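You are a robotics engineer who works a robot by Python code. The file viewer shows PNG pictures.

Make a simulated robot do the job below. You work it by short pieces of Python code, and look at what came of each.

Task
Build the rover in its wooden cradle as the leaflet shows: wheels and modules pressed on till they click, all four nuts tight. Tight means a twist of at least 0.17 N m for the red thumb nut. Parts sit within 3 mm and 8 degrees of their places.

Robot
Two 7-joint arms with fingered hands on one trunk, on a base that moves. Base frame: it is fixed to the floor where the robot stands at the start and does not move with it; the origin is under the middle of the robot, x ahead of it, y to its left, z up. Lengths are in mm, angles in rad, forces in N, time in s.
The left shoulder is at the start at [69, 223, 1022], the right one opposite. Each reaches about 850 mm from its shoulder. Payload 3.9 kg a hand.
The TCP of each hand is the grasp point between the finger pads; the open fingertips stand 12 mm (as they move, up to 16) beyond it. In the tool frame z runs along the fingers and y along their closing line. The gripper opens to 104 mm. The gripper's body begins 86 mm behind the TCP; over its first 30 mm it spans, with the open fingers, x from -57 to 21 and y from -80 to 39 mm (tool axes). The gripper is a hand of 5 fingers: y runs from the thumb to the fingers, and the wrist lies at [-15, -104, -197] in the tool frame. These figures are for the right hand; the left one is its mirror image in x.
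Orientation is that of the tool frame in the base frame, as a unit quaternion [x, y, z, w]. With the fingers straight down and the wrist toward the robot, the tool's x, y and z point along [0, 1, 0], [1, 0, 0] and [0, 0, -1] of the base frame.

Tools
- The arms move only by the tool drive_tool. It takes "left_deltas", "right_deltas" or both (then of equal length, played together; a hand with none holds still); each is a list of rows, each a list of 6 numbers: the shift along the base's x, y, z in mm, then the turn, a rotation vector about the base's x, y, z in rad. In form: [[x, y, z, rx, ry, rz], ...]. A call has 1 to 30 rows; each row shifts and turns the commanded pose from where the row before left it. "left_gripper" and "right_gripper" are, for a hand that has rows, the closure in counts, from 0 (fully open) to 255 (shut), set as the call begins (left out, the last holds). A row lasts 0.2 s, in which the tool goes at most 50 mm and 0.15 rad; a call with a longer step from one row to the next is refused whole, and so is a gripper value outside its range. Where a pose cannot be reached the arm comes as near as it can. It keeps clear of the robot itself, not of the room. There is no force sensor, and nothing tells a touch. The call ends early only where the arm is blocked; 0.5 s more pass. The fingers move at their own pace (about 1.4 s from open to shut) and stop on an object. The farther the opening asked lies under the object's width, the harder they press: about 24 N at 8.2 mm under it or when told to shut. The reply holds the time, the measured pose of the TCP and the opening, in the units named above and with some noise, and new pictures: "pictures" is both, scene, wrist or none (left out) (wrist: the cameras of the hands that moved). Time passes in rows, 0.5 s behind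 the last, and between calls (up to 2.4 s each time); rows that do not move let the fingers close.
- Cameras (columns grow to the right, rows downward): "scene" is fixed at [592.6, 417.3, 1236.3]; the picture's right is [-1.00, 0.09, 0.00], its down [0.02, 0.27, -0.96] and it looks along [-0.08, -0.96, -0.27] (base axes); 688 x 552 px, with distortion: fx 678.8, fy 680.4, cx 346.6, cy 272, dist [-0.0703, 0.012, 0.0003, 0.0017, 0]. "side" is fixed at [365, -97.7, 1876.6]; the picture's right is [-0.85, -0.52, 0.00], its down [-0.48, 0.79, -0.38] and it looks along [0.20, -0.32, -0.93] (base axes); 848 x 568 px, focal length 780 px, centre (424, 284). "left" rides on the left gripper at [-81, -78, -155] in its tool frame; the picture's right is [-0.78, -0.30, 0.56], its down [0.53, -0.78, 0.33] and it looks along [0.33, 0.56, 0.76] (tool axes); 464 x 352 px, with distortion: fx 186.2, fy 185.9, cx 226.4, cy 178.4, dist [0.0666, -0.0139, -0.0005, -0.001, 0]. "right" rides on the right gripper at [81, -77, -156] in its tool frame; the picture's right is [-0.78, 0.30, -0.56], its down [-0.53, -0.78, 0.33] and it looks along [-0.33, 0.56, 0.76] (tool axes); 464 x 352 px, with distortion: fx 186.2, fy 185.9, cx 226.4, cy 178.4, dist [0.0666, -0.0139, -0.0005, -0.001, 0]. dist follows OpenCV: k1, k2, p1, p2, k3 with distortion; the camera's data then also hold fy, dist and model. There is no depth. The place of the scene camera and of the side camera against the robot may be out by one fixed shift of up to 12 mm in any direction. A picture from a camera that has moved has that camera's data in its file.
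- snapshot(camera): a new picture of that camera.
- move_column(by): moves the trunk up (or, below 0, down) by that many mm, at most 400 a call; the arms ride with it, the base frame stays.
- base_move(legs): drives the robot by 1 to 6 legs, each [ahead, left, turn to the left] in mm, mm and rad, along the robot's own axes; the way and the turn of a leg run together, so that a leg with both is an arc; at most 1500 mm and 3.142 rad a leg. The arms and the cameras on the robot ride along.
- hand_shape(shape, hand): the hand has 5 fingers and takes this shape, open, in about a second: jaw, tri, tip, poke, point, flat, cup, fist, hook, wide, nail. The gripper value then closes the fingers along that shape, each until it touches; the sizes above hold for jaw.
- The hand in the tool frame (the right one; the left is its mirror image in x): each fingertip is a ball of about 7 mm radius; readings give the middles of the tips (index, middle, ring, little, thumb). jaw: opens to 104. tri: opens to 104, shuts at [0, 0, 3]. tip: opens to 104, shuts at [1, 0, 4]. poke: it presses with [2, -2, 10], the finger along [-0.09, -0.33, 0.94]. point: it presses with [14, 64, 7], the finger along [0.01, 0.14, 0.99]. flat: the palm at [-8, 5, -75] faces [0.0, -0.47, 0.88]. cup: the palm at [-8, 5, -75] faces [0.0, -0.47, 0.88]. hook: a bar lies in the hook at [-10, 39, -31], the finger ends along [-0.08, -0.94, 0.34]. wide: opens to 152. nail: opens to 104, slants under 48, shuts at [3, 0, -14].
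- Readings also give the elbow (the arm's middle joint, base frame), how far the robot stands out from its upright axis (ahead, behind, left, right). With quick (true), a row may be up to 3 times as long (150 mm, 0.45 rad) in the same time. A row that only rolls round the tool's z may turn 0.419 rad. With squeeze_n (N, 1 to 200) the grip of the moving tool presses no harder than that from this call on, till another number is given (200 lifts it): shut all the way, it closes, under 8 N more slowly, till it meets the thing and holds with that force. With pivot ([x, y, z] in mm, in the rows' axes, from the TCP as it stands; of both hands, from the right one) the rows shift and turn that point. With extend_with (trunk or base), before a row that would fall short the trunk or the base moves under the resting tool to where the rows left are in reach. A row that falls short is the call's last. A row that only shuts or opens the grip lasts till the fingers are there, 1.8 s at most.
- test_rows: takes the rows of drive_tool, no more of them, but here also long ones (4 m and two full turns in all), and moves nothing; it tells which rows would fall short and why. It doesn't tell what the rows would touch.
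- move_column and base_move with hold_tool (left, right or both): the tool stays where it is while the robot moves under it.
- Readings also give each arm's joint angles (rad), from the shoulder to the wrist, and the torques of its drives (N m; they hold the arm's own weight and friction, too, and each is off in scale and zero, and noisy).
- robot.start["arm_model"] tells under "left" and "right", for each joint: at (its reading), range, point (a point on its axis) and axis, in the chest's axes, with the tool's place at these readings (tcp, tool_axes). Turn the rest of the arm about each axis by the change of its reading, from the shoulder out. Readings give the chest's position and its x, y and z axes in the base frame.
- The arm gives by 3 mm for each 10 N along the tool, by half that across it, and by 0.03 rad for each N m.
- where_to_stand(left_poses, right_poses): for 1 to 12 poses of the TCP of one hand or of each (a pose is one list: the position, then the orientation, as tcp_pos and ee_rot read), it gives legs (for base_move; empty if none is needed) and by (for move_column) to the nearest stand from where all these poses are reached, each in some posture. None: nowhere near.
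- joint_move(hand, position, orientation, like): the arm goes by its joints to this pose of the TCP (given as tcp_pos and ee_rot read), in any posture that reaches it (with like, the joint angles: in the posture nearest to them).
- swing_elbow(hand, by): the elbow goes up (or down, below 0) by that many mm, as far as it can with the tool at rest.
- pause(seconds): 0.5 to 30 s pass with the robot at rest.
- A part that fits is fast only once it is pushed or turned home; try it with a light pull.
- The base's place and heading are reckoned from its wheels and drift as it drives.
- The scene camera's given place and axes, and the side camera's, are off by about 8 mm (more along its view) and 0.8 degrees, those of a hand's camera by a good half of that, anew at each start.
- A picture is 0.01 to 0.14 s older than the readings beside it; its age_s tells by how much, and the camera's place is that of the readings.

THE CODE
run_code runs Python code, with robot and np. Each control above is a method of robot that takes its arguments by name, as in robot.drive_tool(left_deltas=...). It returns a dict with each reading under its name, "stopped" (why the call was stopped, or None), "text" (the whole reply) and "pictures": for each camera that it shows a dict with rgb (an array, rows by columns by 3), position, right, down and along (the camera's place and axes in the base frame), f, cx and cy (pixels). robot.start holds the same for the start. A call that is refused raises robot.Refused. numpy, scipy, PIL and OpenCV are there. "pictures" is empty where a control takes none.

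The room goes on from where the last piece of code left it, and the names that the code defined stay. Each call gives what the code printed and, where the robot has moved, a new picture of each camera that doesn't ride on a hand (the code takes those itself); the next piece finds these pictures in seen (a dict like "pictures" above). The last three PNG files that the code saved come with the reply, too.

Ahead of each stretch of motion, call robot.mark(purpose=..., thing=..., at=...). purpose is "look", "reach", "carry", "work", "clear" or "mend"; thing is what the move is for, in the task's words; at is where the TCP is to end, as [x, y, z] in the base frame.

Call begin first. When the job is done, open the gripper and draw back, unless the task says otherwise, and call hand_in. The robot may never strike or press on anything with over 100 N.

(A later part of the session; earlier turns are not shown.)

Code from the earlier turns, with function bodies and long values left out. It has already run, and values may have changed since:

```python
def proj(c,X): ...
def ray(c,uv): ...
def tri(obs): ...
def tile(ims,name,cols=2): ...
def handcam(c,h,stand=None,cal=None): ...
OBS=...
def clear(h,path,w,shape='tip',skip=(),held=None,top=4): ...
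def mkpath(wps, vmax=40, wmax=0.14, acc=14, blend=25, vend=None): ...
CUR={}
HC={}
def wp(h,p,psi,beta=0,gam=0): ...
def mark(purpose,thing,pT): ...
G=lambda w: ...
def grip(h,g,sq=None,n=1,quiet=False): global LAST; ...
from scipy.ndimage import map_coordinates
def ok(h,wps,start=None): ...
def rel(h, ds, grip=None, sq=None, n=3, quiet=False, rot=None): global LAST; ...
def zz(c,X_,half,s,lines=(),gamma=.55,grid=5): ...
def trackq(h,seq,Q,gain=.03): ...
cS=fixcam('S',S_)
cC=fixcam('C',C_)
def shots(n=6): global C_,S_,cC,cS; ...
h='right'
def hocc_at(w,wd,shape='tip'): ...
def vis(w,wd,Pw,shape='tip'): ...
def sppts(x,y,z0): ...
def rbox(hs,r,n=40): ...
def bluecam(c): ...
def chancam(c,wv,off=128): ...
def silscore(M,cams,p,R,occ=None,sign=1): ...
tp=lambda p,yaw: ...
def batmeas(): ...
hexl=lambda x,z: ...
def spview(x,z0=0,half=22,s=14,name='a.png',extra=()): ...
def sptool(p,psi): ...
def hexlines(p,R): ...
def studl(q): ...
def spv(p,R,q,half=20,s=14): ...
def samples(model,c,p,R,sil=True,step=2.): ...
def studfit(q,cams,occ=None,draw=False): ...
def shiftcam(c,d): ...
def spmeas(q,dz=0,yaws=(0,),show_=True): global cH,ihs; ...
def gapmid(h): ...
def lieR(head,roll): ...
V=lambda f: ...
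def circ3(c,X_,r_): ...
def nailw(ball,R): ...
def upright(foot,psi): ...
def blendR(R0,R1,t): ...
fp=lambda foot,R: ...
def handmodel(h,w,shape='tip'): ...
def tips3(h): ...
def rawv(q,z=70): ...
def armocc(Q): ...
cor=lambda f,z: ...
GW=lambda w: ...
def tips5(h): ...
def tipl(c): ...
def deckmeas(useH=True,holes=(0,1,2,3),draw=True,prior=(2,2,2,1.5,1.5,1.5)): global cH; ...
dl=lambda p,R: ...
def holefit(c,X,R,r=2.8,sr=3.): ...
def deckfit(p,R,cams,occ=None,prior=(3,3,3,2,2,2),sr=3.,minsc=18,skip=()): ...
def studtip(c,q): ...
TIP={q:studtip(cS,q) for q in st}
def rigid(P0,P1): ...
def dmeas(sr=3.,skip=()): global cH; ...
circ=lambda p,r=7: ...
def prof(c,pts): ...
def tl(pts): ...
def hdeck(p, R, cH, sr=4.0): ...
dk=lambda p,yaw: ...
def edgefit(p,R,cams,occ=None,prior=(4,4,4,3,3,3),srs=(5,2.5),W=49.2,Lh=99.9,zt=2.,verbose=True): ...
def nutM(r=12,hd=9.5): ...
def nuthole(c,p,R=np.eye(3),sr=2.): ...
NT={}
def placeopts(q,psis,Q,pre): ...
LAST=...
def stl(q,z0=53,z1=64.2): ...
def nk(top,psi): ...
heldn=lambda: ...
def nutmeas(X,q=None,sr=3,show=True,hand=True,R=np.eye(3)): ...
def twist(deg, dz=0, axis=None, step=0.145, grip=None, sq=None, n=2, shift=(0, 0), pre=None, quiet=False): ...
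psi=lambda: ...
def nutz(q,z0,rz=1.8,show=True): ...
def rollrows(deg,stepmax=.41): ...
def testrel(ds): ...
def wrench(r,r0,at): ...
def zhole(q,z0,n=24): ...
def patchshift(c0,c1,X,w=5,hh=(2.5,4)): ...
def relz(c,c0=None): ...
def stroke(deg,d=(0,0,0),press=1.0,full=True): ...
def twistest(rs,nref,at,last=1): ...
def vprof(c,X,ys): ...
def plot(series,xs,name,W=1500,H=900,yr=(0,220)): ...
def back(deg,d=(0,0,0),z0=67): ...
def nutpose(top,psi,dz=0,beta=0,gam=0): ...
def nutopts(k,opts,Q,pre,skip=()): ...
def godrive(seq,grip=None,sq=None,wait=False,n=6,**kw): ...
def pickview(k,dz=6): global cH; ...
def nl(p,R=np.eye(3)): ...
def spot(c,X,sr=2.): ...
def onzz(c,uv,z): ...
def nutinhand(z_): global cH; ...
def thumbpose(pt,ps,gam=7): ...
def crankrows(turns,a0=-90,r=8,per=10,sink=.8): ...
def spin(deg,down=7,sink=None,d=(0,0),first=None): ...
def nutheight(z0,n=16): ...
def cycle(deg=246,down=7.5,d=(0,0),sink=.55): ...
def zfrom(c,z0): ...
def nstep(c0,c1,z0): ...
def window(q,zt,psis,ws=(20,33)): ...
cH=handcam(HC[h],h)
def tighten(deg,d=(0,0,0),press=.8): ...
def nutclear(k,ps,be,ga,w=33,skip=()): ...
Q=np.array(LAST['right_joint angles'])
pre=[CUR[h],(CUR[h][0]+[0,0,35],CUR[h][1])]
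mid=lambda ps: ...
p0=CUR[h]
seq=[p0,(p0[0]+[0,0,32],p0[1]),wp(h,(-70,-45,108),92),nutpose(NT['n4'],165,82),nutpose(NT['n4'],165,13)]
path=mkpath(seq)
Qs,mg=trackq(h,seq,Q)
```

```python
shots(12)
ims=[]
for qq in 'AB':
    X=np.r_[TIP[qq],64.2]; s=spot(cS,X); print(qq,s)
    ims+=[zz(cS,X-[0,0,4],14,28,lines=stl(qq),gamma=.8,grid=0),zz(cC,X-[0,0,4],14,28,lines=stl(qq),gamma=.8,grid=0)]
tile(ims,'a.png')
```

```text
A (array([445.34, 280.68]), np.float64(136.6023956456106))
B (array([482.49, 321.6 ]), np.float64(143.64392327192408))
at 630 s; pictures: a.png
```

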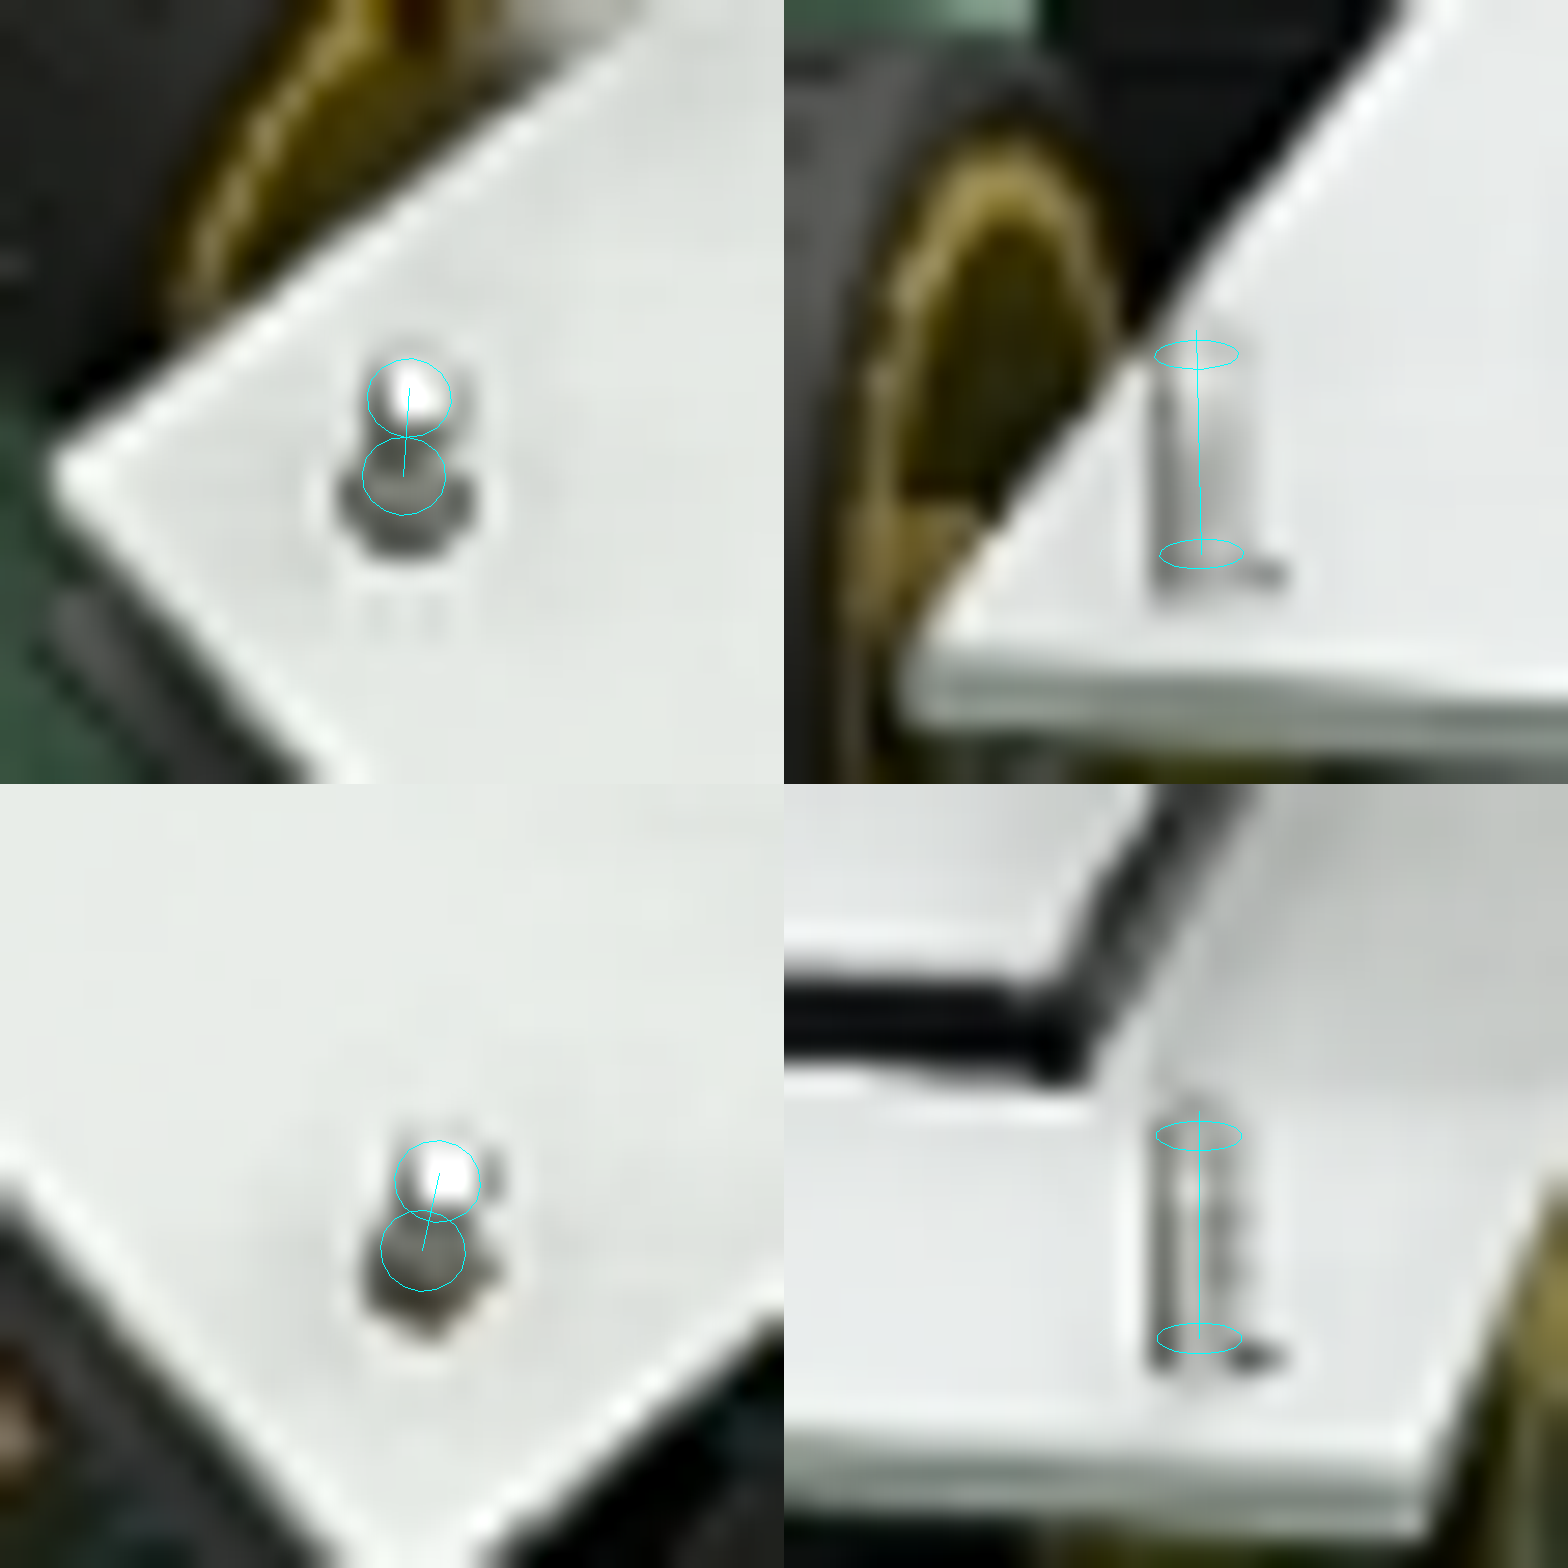

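```python
for qq in 'AB': print(qq,onzz(cS,spot(cS,np.r_[TIP[qq],64.2])[0],64.2).round(2))
mark('reach','red thumb nut',seq[-1][0])
r=godrive(seq,grip=G(36))
Xh=pickview('n4')
```

```text
A [34.65 88.8  64.2 ]
B [-39.52  87.74  64.2 ]
right t 635.4 at [-107.2    2.    26.2] err [-1.48  0.91 -1.52] [-0.33 -0.22 -0.18] w 35.2 idx [ 8.7 25.3  4.3] th [  0.3 -26.2   3.6] q [ 1.57  0.33 -1.58  1.67  2.13 -1.52 -1.55]
hand cam puts nut at [0.5 0.8 0. ] 38 tips [[8.7, 25.3, 4.3], [-9.3, 25.6, 4.0]] [0.3, -26.2, 3.6]
at 635 s; pictures: scene, side, a.png
```

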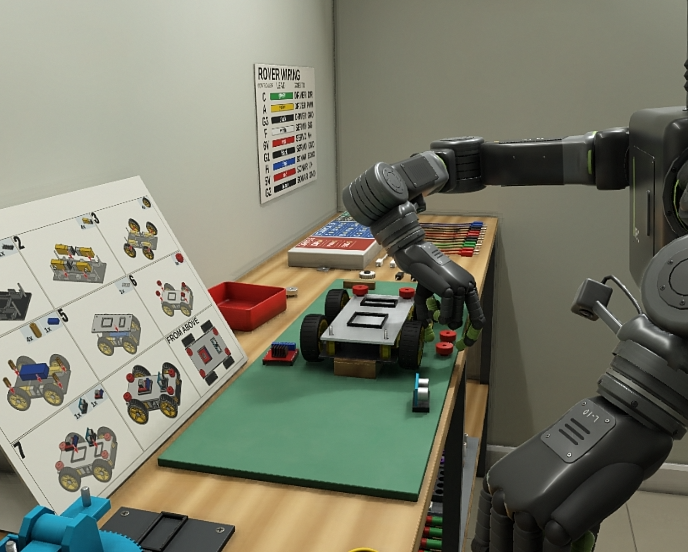

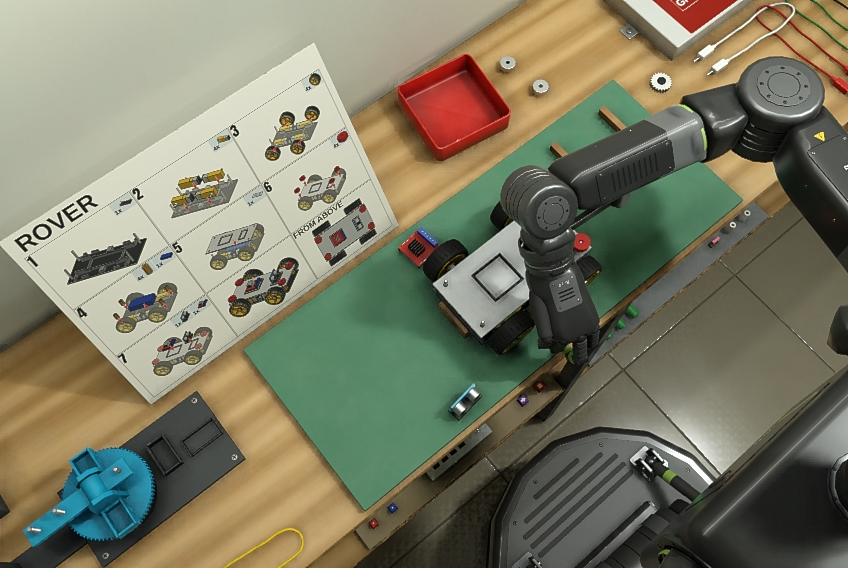

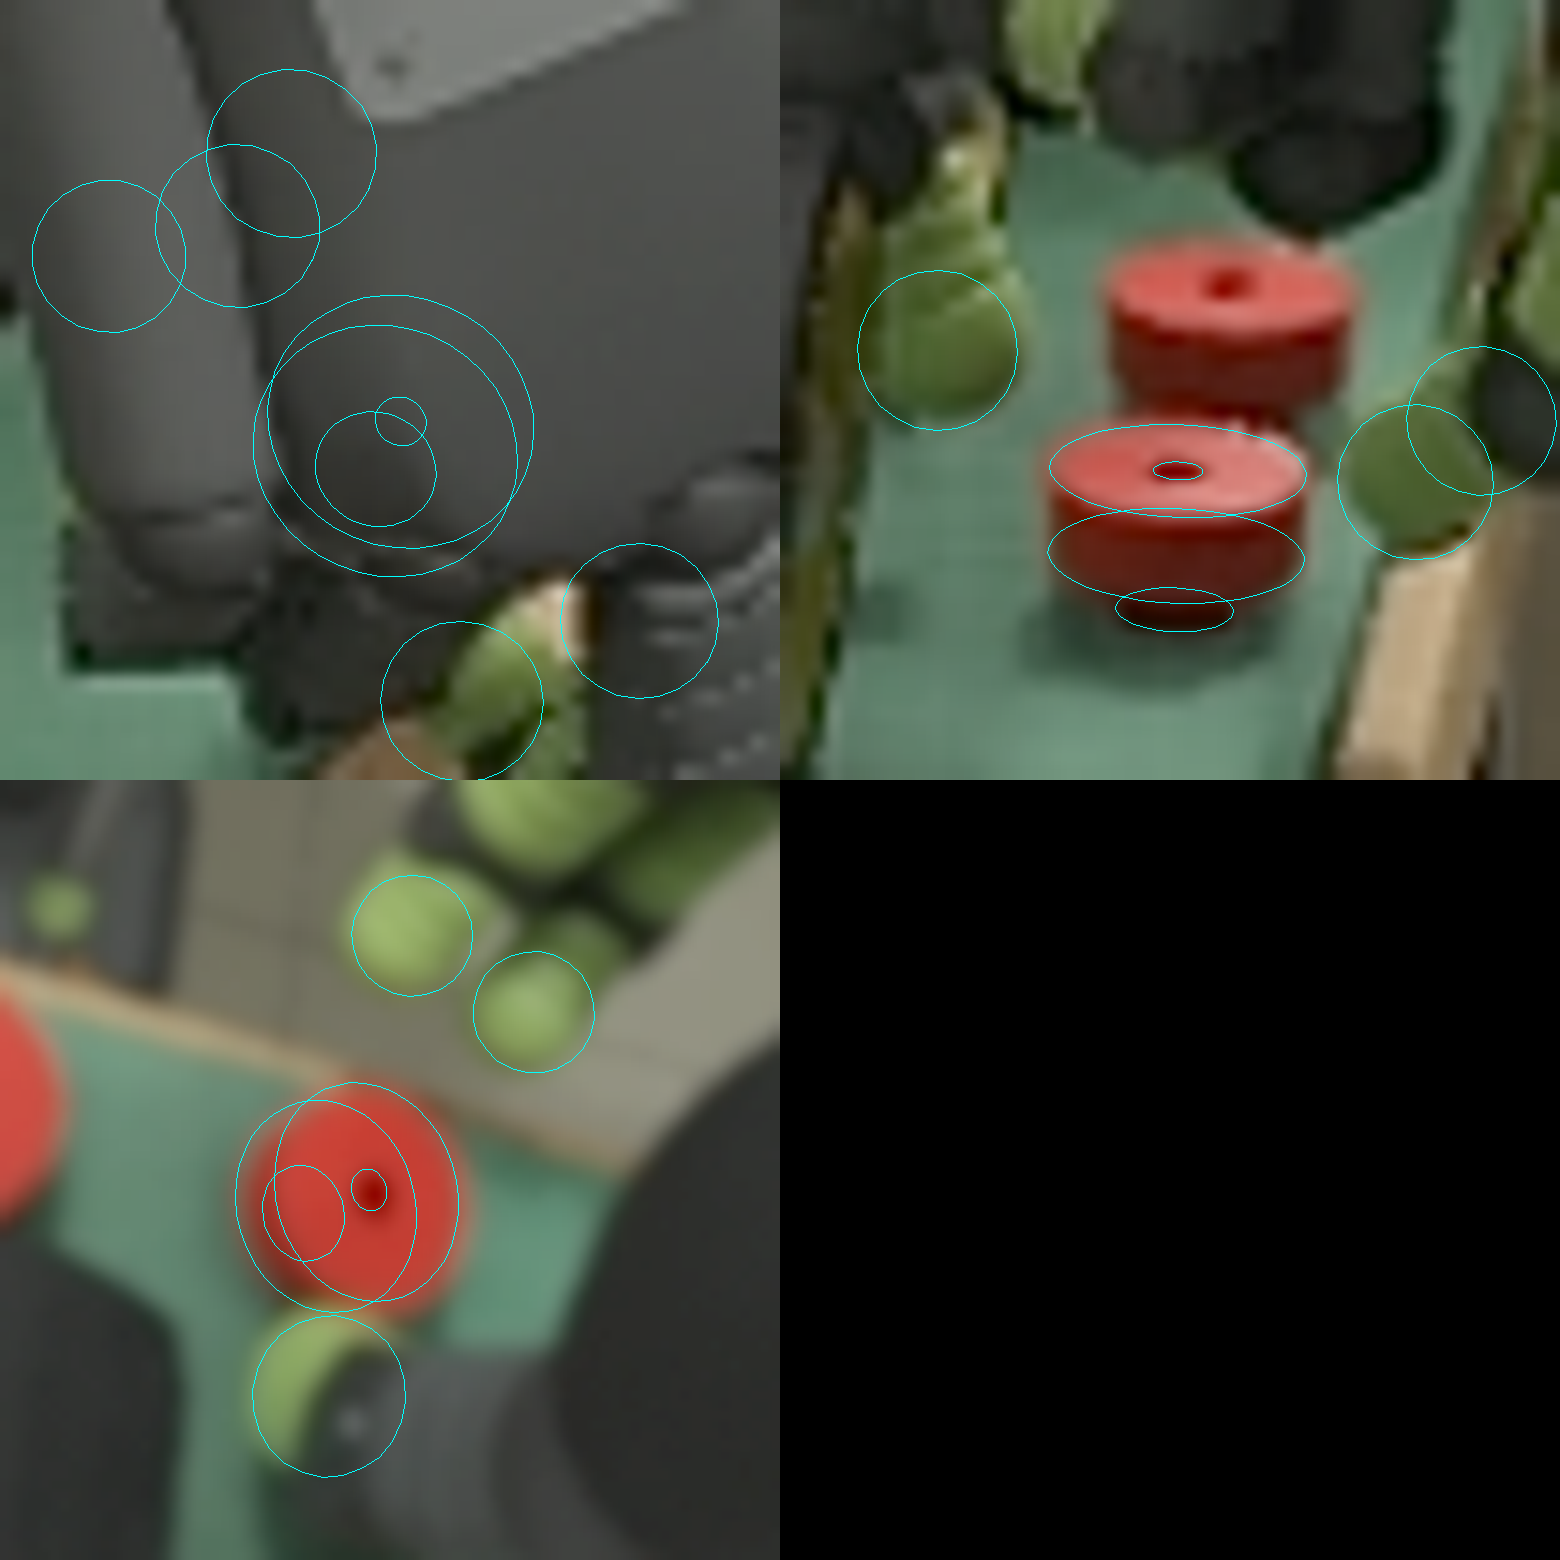

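```python
TIP['A']=np.array([34.8,88.8]); TIP['B']=np.array([-39.35,87.75])
r=rel(h,[(1.4,0,-6.5),(.5,0,-4.7)])
r=grip(h,255,6,n=4)
print(LAST['right_fingertips'])
Xh=pickview('n4',dz=0); ihn=nutinhand(CUR[h][0][2]-NT['n4'][2]); print(ihn)
```

```text
right t 636.1 at [-105.7    2.    14.6] err [-1.81  0.91 -1.87] [-0.2  -0.18 -0.22] w 35.2 idx [ 8.7 25.3  4.3] th [  0.3 -26.2   3.6] q [ 1.56  0.33 -1.6   1.66  2.12 -1.5  -1.57]
right t 637.7 at [-105.5    1.8   14.9] err [-1.68  0.71 -1.61] [-0.2  -0.22 -0.23] w 17.3 idx [ 8.7 13.4  4.1] th [  0.5 -18.5   3.7] q [ 1.56  0.33 -1.6   1.66  2.12 -1.5  -1.57]
[[8.7, 13.4, 4.1], [-9.0, 16.2, 3.4], [-24.5, -7.1, -60.2], [-35.7, -7.0, -67.4], [0.5, -18.5, 3.7]]
hand cam puts nut at [0.6 0.5 0. ] 33 tips [[8.7, 13.4, 4.1], [-9.0, 16.2, 3.4]] [0.5, -18.5, 3.7]
(array([-0.51, -0.12, -0.21]), 33)
at 638 s; pictures: scene, side, a.png
```

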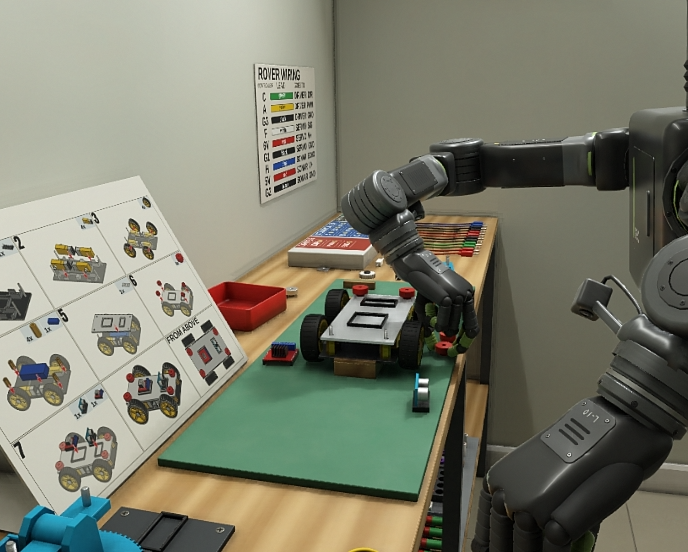

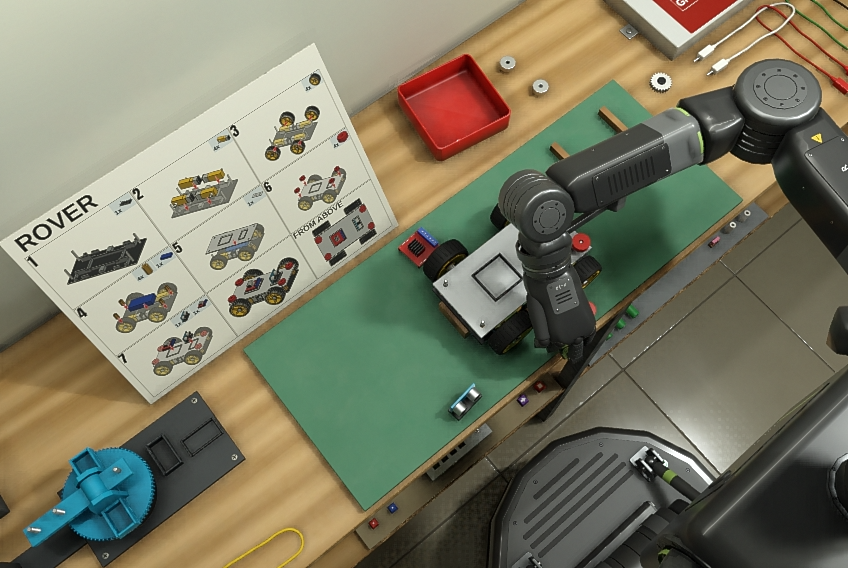

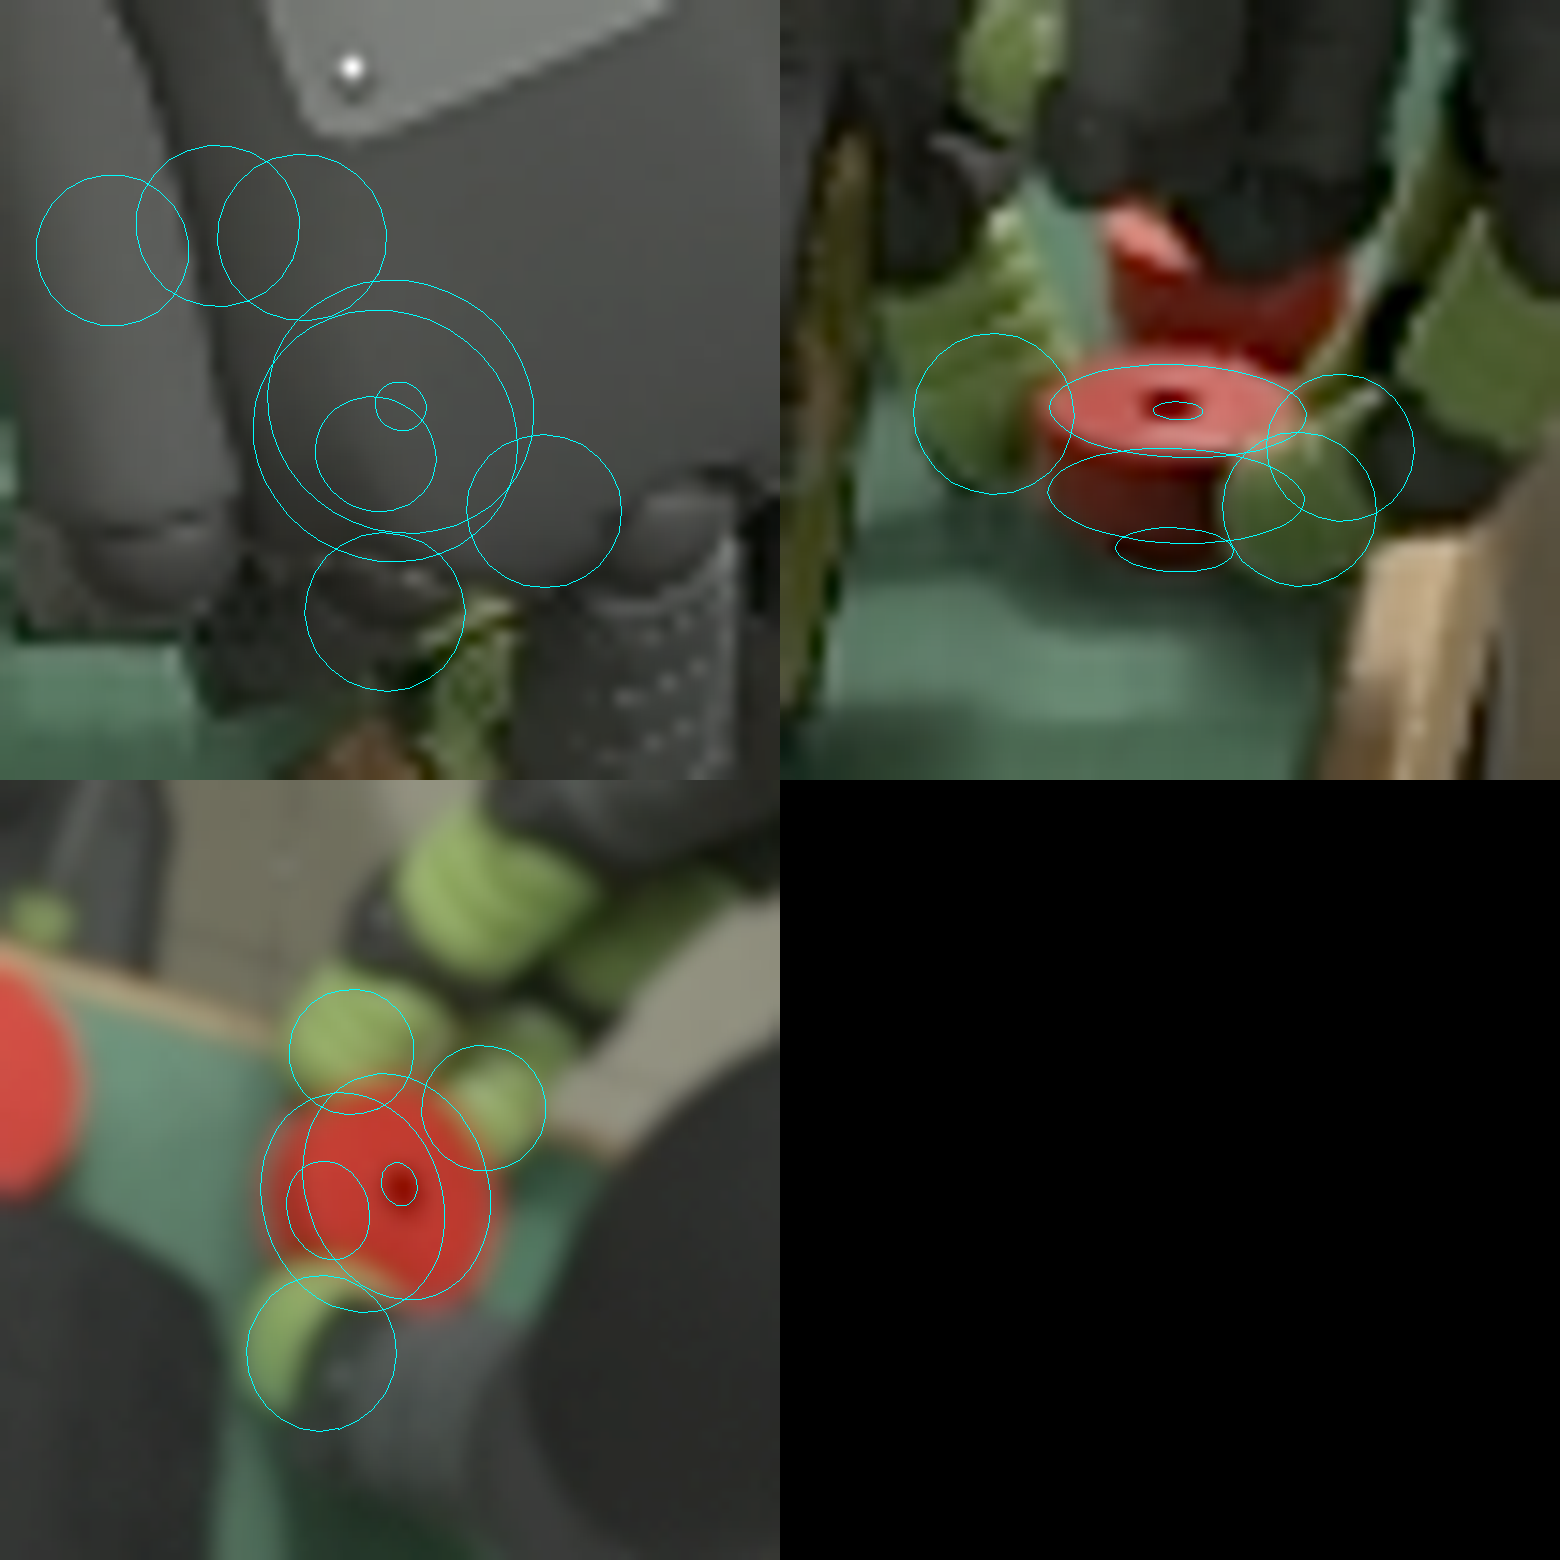

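```python
q='B'
window('B',71.5,[-20,-10,0,10,20,30,45,60,70],ws=(20,30))
p0=CUR[h]; top=np.r_[TIP[q],83]
seq=[p0,(p0[0]+[0,0,60],p0[1]),nk([-80,45,112],85),nk(top+[0,0,16],8),nk(top,5)]
path=mkpath(seq); OBS.pop('n4',None)
print(len(path),clear(h,path,20,'tri',skip=('mat','table'),top=5))
print(ok(h,path)); Qs,mg=trackq(h,seq,np.array(LAST['right_joint angles'])); print(mg.min(0).round(2))
```

```text
[(-20, 6.8, 8.0), (-10, 4.8, 5.4), (0, 2.9, 2.9), (10, 1.1, 0.6), (20, -0.5, -1.4), (30, -1.9, -3.0), (45, -2.8, -4.7), (60, -0.9, -3.7), (70, 1.5, -0.5)]
25 [(11.7, 'Wnl', 'tip', 24), (14.4, 'studB', 'tip', 24), (17.5, 'Wnr', 'fin', 0), (19.5, 'cradleA', 'tip', 0), (19.6, 'deck', 'tip', 24)]
True
[1.09 0.52 0.86 0.41 0.64 0.43 1.19]
at 638 s; pictures: scene, side
```

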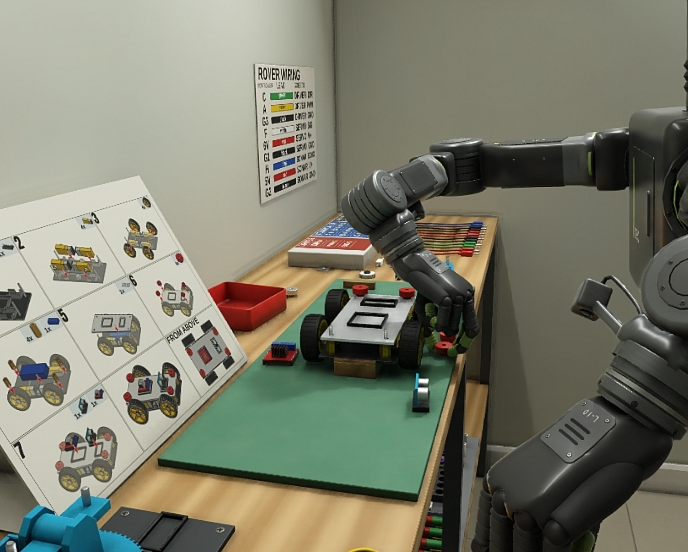

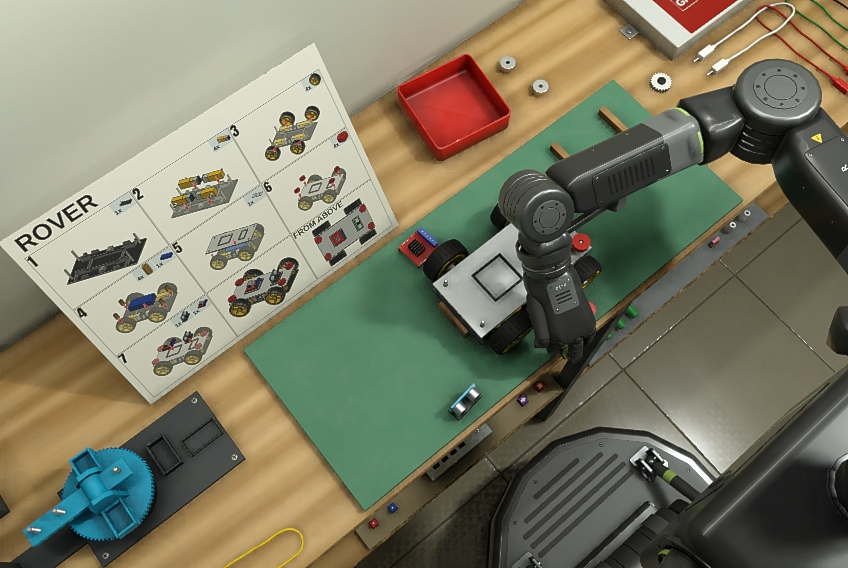

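```python
seq=[p0,(p0[0]+[0,0,60],p0[1]),nk([-80,45,112],83),nk(top+[0,0,16],3),nk(top,0)]
mark('carry','red thumb nut',nk(np.r_[TIP[q],71],0)[0])
r=godrive(seq)
shots(8); ihn2=nutinhand(ihn[0][2]); print(ihn2)
Xn=nutmeas(CUR[h][0]+CUR[h][1]@ihn2[0],q)
```

```text
right t 643.2 at [-39.7  87.6  83.6] err [-0.48 -0.7   0.81] [-0.12  0.01 -0.17] w 17.2 idx [ 9.3 12.   3.9] th [  0.4 -16.7   3.6] q [ 2.09  0.04 -1.86  1.94  1.26 -1.38  1.98]
(array([-2.06, -0.28, -0.2 ]), 37)
nut [-38.51  79.77  81.95] [[-0.1, -0.1], [0.1, 0.0]] [20, 47] ('off', array([ 0.84, -7.98]))
at 643 s; pictures: scene, side, a.png
```

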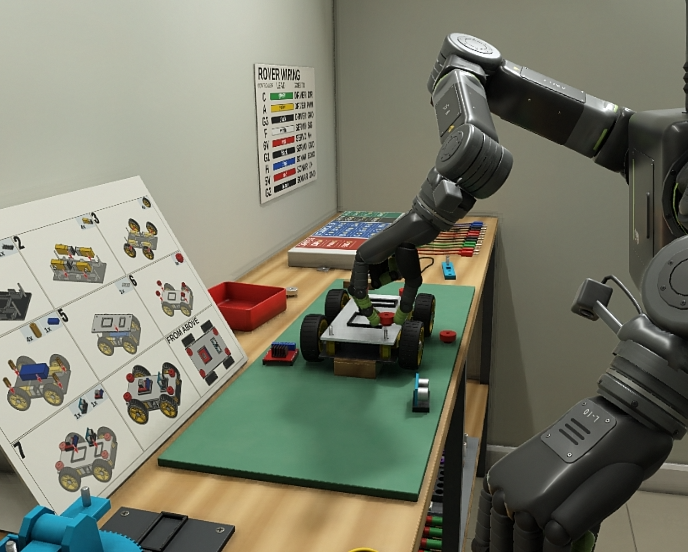

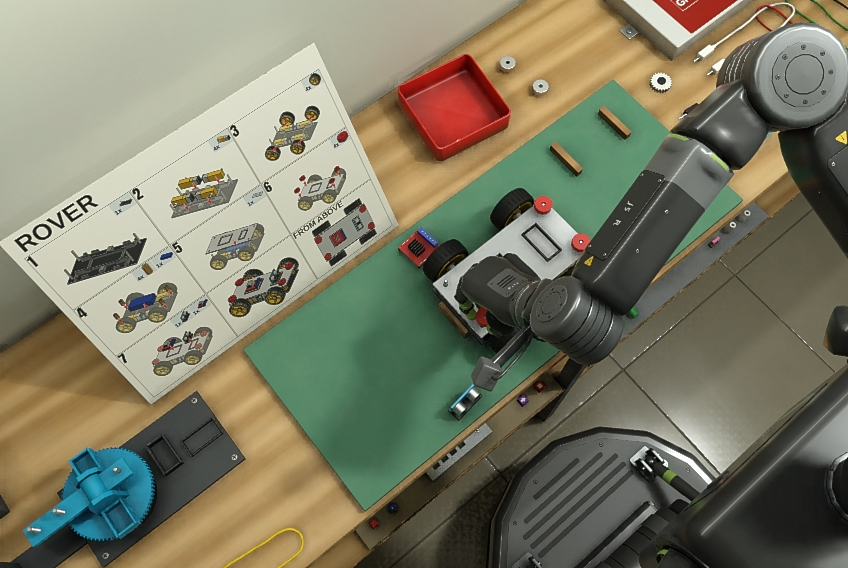

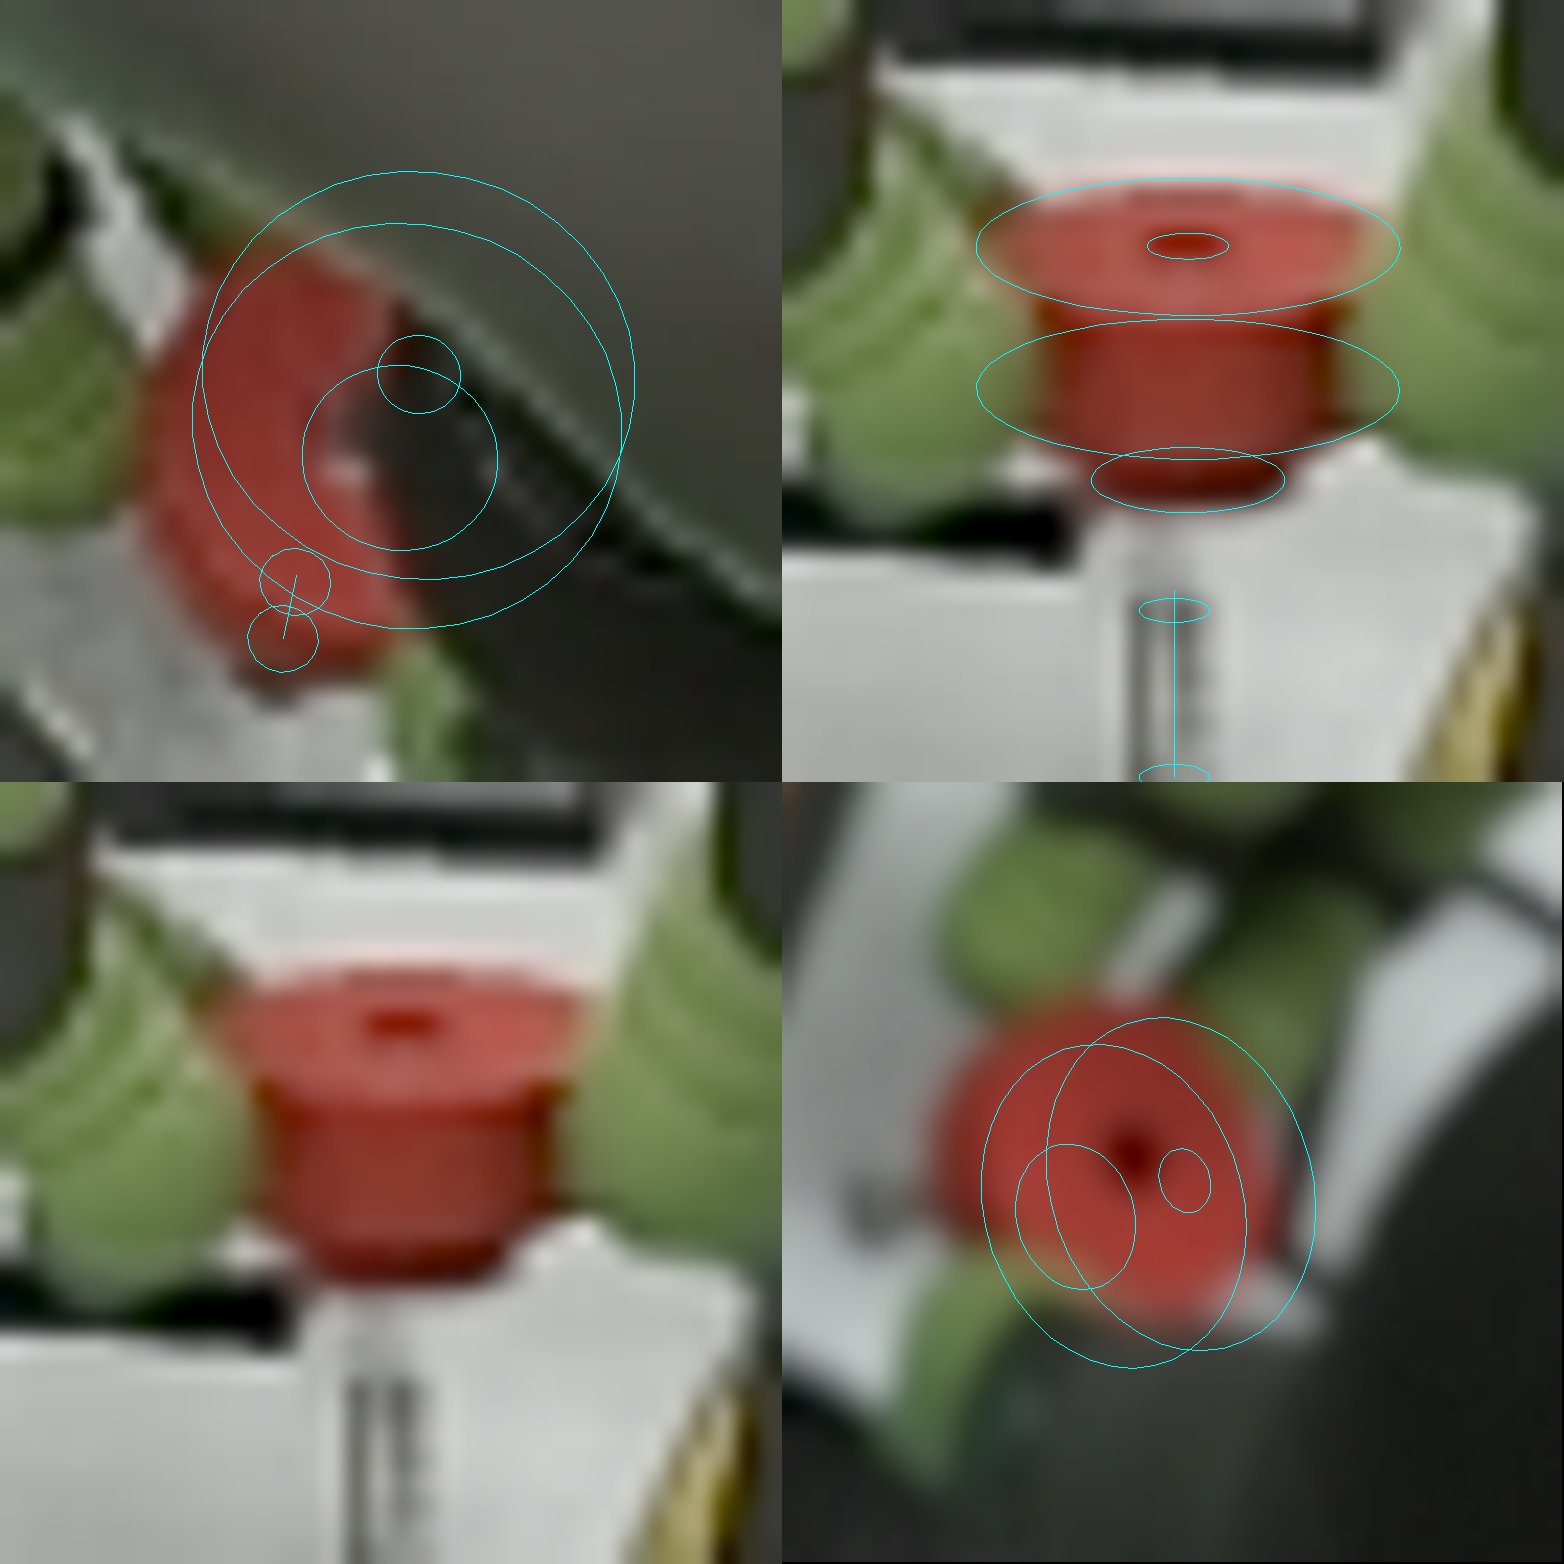

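```python
X0=CUR[h][0]+CUR[h][1]@ihn2[0]
uvC,_=nuthole(cC,np.array([-39.5,86,83.8]),sr=2); uvH,_=nuthole(cH,X0,sr=3)
print('C+H',tri([(cC,uvC),(cH,uvH)]))
def rimfit(cands,angs,c=None):
    c=c or cS; im=c['rgb'].astype(float); red=im[...,0]-im[...,1]; out=[]
    t=np.linspace(0,6.283,120,endpoint=False)
    for X in cands:
        P=np.vstack([np.c_[X[0]+12*np.cos(t),X[1]+12*np.sin(t),np.full(120,X[2]-dz)] for dz in (0,8.5)]); uv=proj(c,P); cen=uv.mean(0); s=[]
        for a in np.radians(angs):
            n=np.array([np.cos(a),np.sin(a)]); e=uv[(uv@n).argmax()]
            f=lambda d:map_coordinates(red,[[e[1]+d*n[1]],[e[0]+d*n[0]]],order=1)[0]
            s.append(f(-.9)-f(.9))
        out.append(np.mean(s))
    return np.array(out)
o=cC['position']; v=ray(cC,uvC); vs=np.arange(80,92,.2); cands=[o+v*(x-o[1])/v[1] for x in vs]
sc=rimfit(cands,np.arange(80,225,6)); Xn=cands[sc.argmax()]; print(Xn.round(2),sc.round(0),'off',(Xn[:2]-TIP[q]).round(2))
L=nl(Xn)+stl(q)
tile([zz(cS,Xn-[0,0,6],17,23,lines=L,gamma=.7,grid=0),zz(cC,Xn-[0,0,10],17,23,lines=L,gamma=.6,grid=0),zz(cH,Xn,26,15,lines=L,gamma=.7,grid=0)],'a.png')
```

```text
C+H (array([-39.74,  85.47,  83.84]), [[0.2, 0.1], [0.1, -0.2]])
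[-39.22  84.    83.44] [20. 21. 22. 24. 25. 26. 27. 29. 30. 31. 32. 34. 35. 36. 36. 37. 38. 38. 39. 39. 39. 39. 39. 39. 38. 38. 37. 36. 36. 34. 33. 32. 30. 29. 27. 26. 24. 22. 21.
 19. 18. 16. 15. 14. 13. 12. 10.  9.  9.  8.  7.  6.  6.  5.  5.  4.  4.  3.  3.  3.] off [ 0.13 -3.75]
at 643 s; pictures: a.png
```

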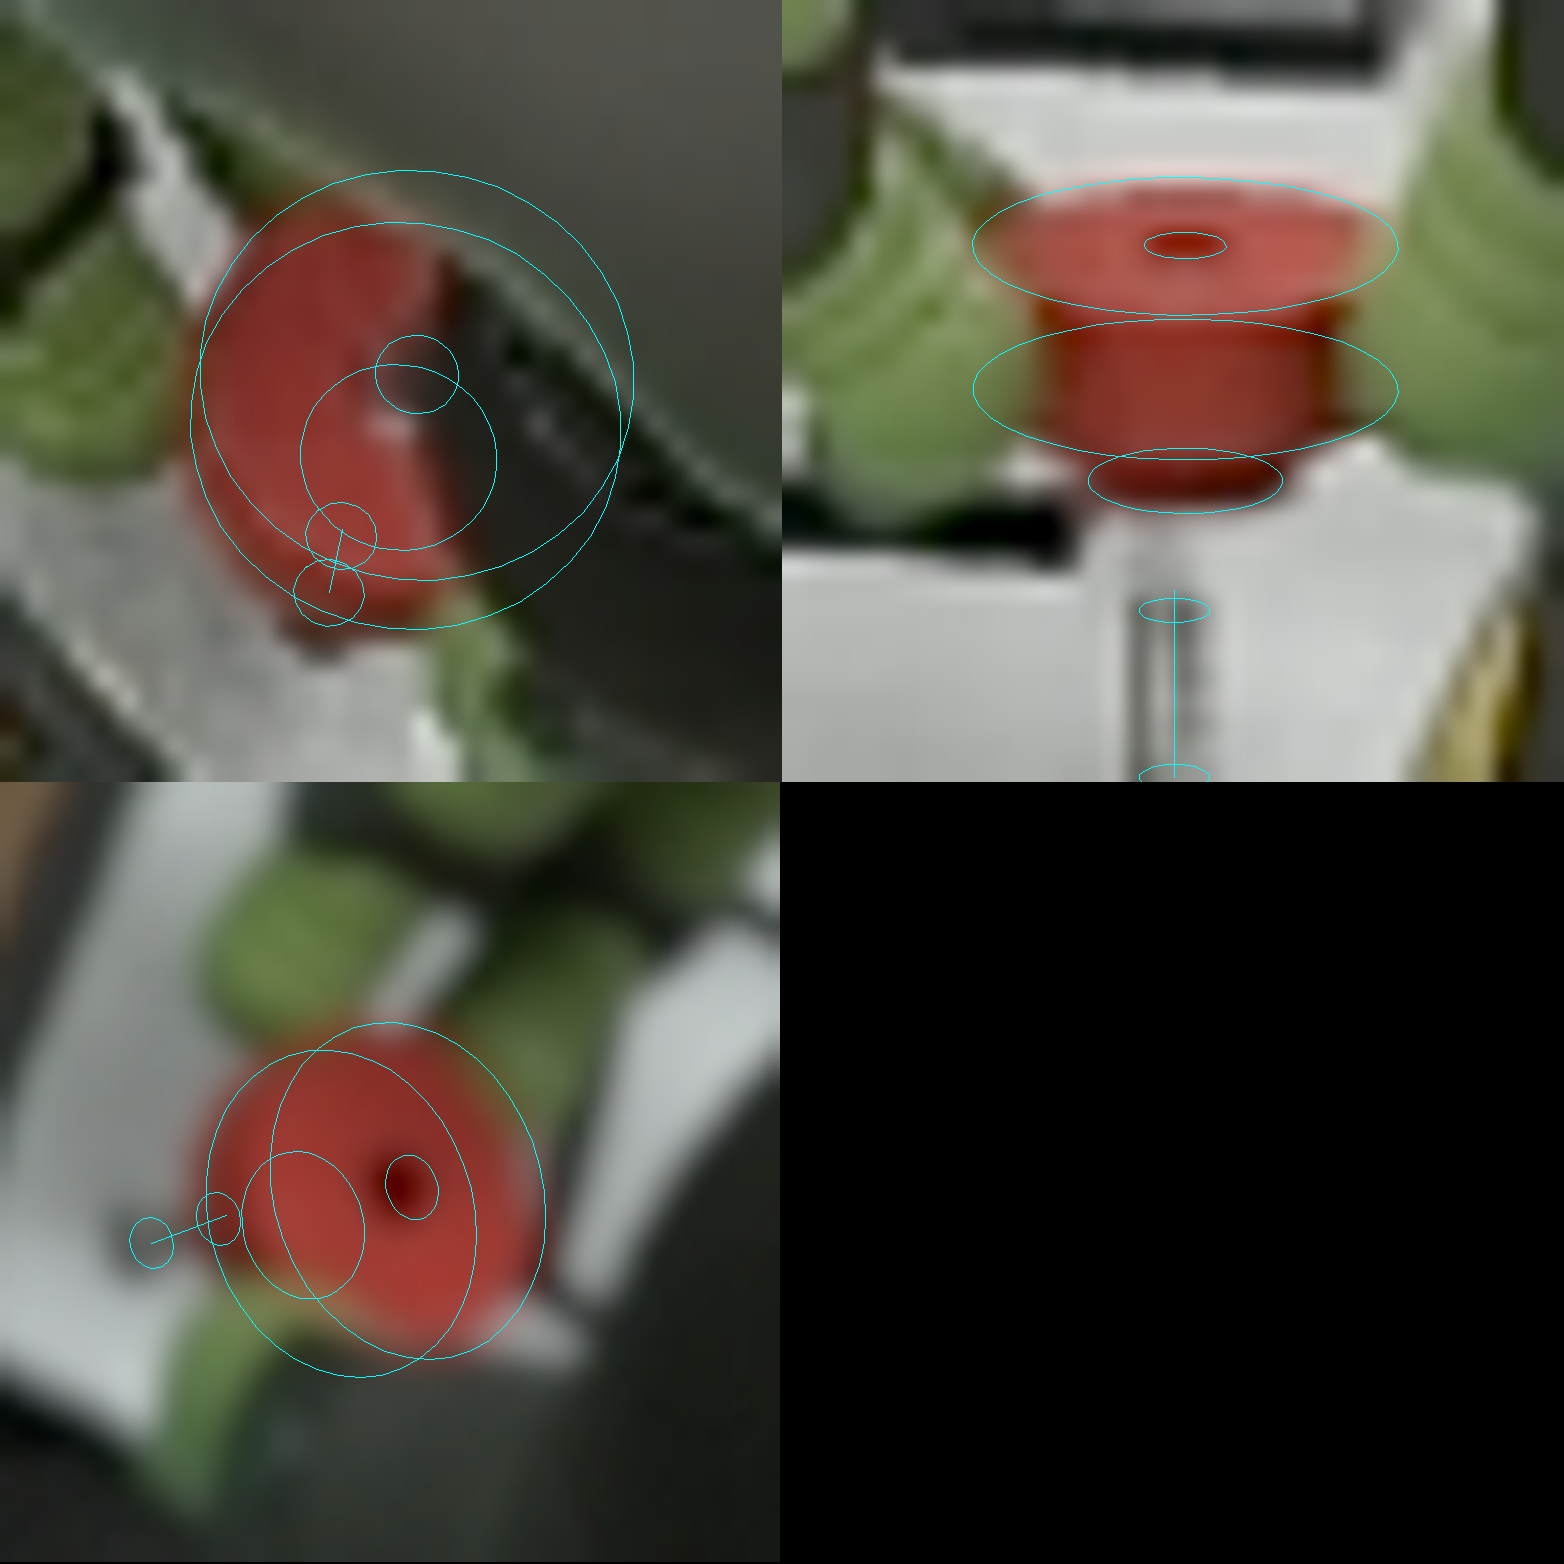

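```python
r=rel(h,[(0,3.5,-3.4)],n=6)
def nutmeas2(X0,angs=np.arange(80,225,6)):
    global cH
    shots(8); cH=handcam(HC[h],h); uvC,_=nuthole(cC,X0,sr=2); uvH,_=nuthole(cH,X0,sr=3); print('C+H',tri([(cC,uvC),(cH,uvH)]))
    o=cC['position']; v=ray(cC,uvC); vs=np.arange(X0[1]-6,X0[1]+6,.1); cands=[o+v*(x-o[1])/v[1] for x in vs]
    sc=rimfit(cands,angs); w=np.clip(sc-sc.max()+2,0,None); Xn=(np.array(cands)*w[:,None]).sum(0)/w.sum(); print(Xn.round(2),'off',(Xn[:2]-TIP[q]).round(2))
    L=nl(Xn)+stl(q)
    tile([zz(cS,Xn-[0,0,6],17,23,lines=L,gamma=.7,grid=0),zz(cC,Xn-[0,0,10],17,23,lines=L,gamma=.6,grid=0),zz(cC,Xn-[0,0,10],17,23,gamma=.6,grid=0),zz(cH,Xn,26,15,lines=L,gamma=.7,grid=0)],'a.png'); return Xn
Xn=nutmeas2(Xn+[0,3.5,-3.4])
```

```text
right t 643.8 at [-39.1  91.9  79.8] err [0.14 0.1  0.44] [-0.12 -0.01 -0.08] w 17.2 idx [ 9.3 12.   3.9] th [  0.4 -16.7   3.6] q [ 2.08  0.02 -1.87  1.92  1.25 -1.38  1.98]
C+H (array([-39.74,  90.23,  80.84]), [[0.0, 0.0], [0.0, -0.0]])
[-39.17  87.62  79.94] off [ 0.18 -0.13]
at 644 s; pictures: scene, side, a.png
```

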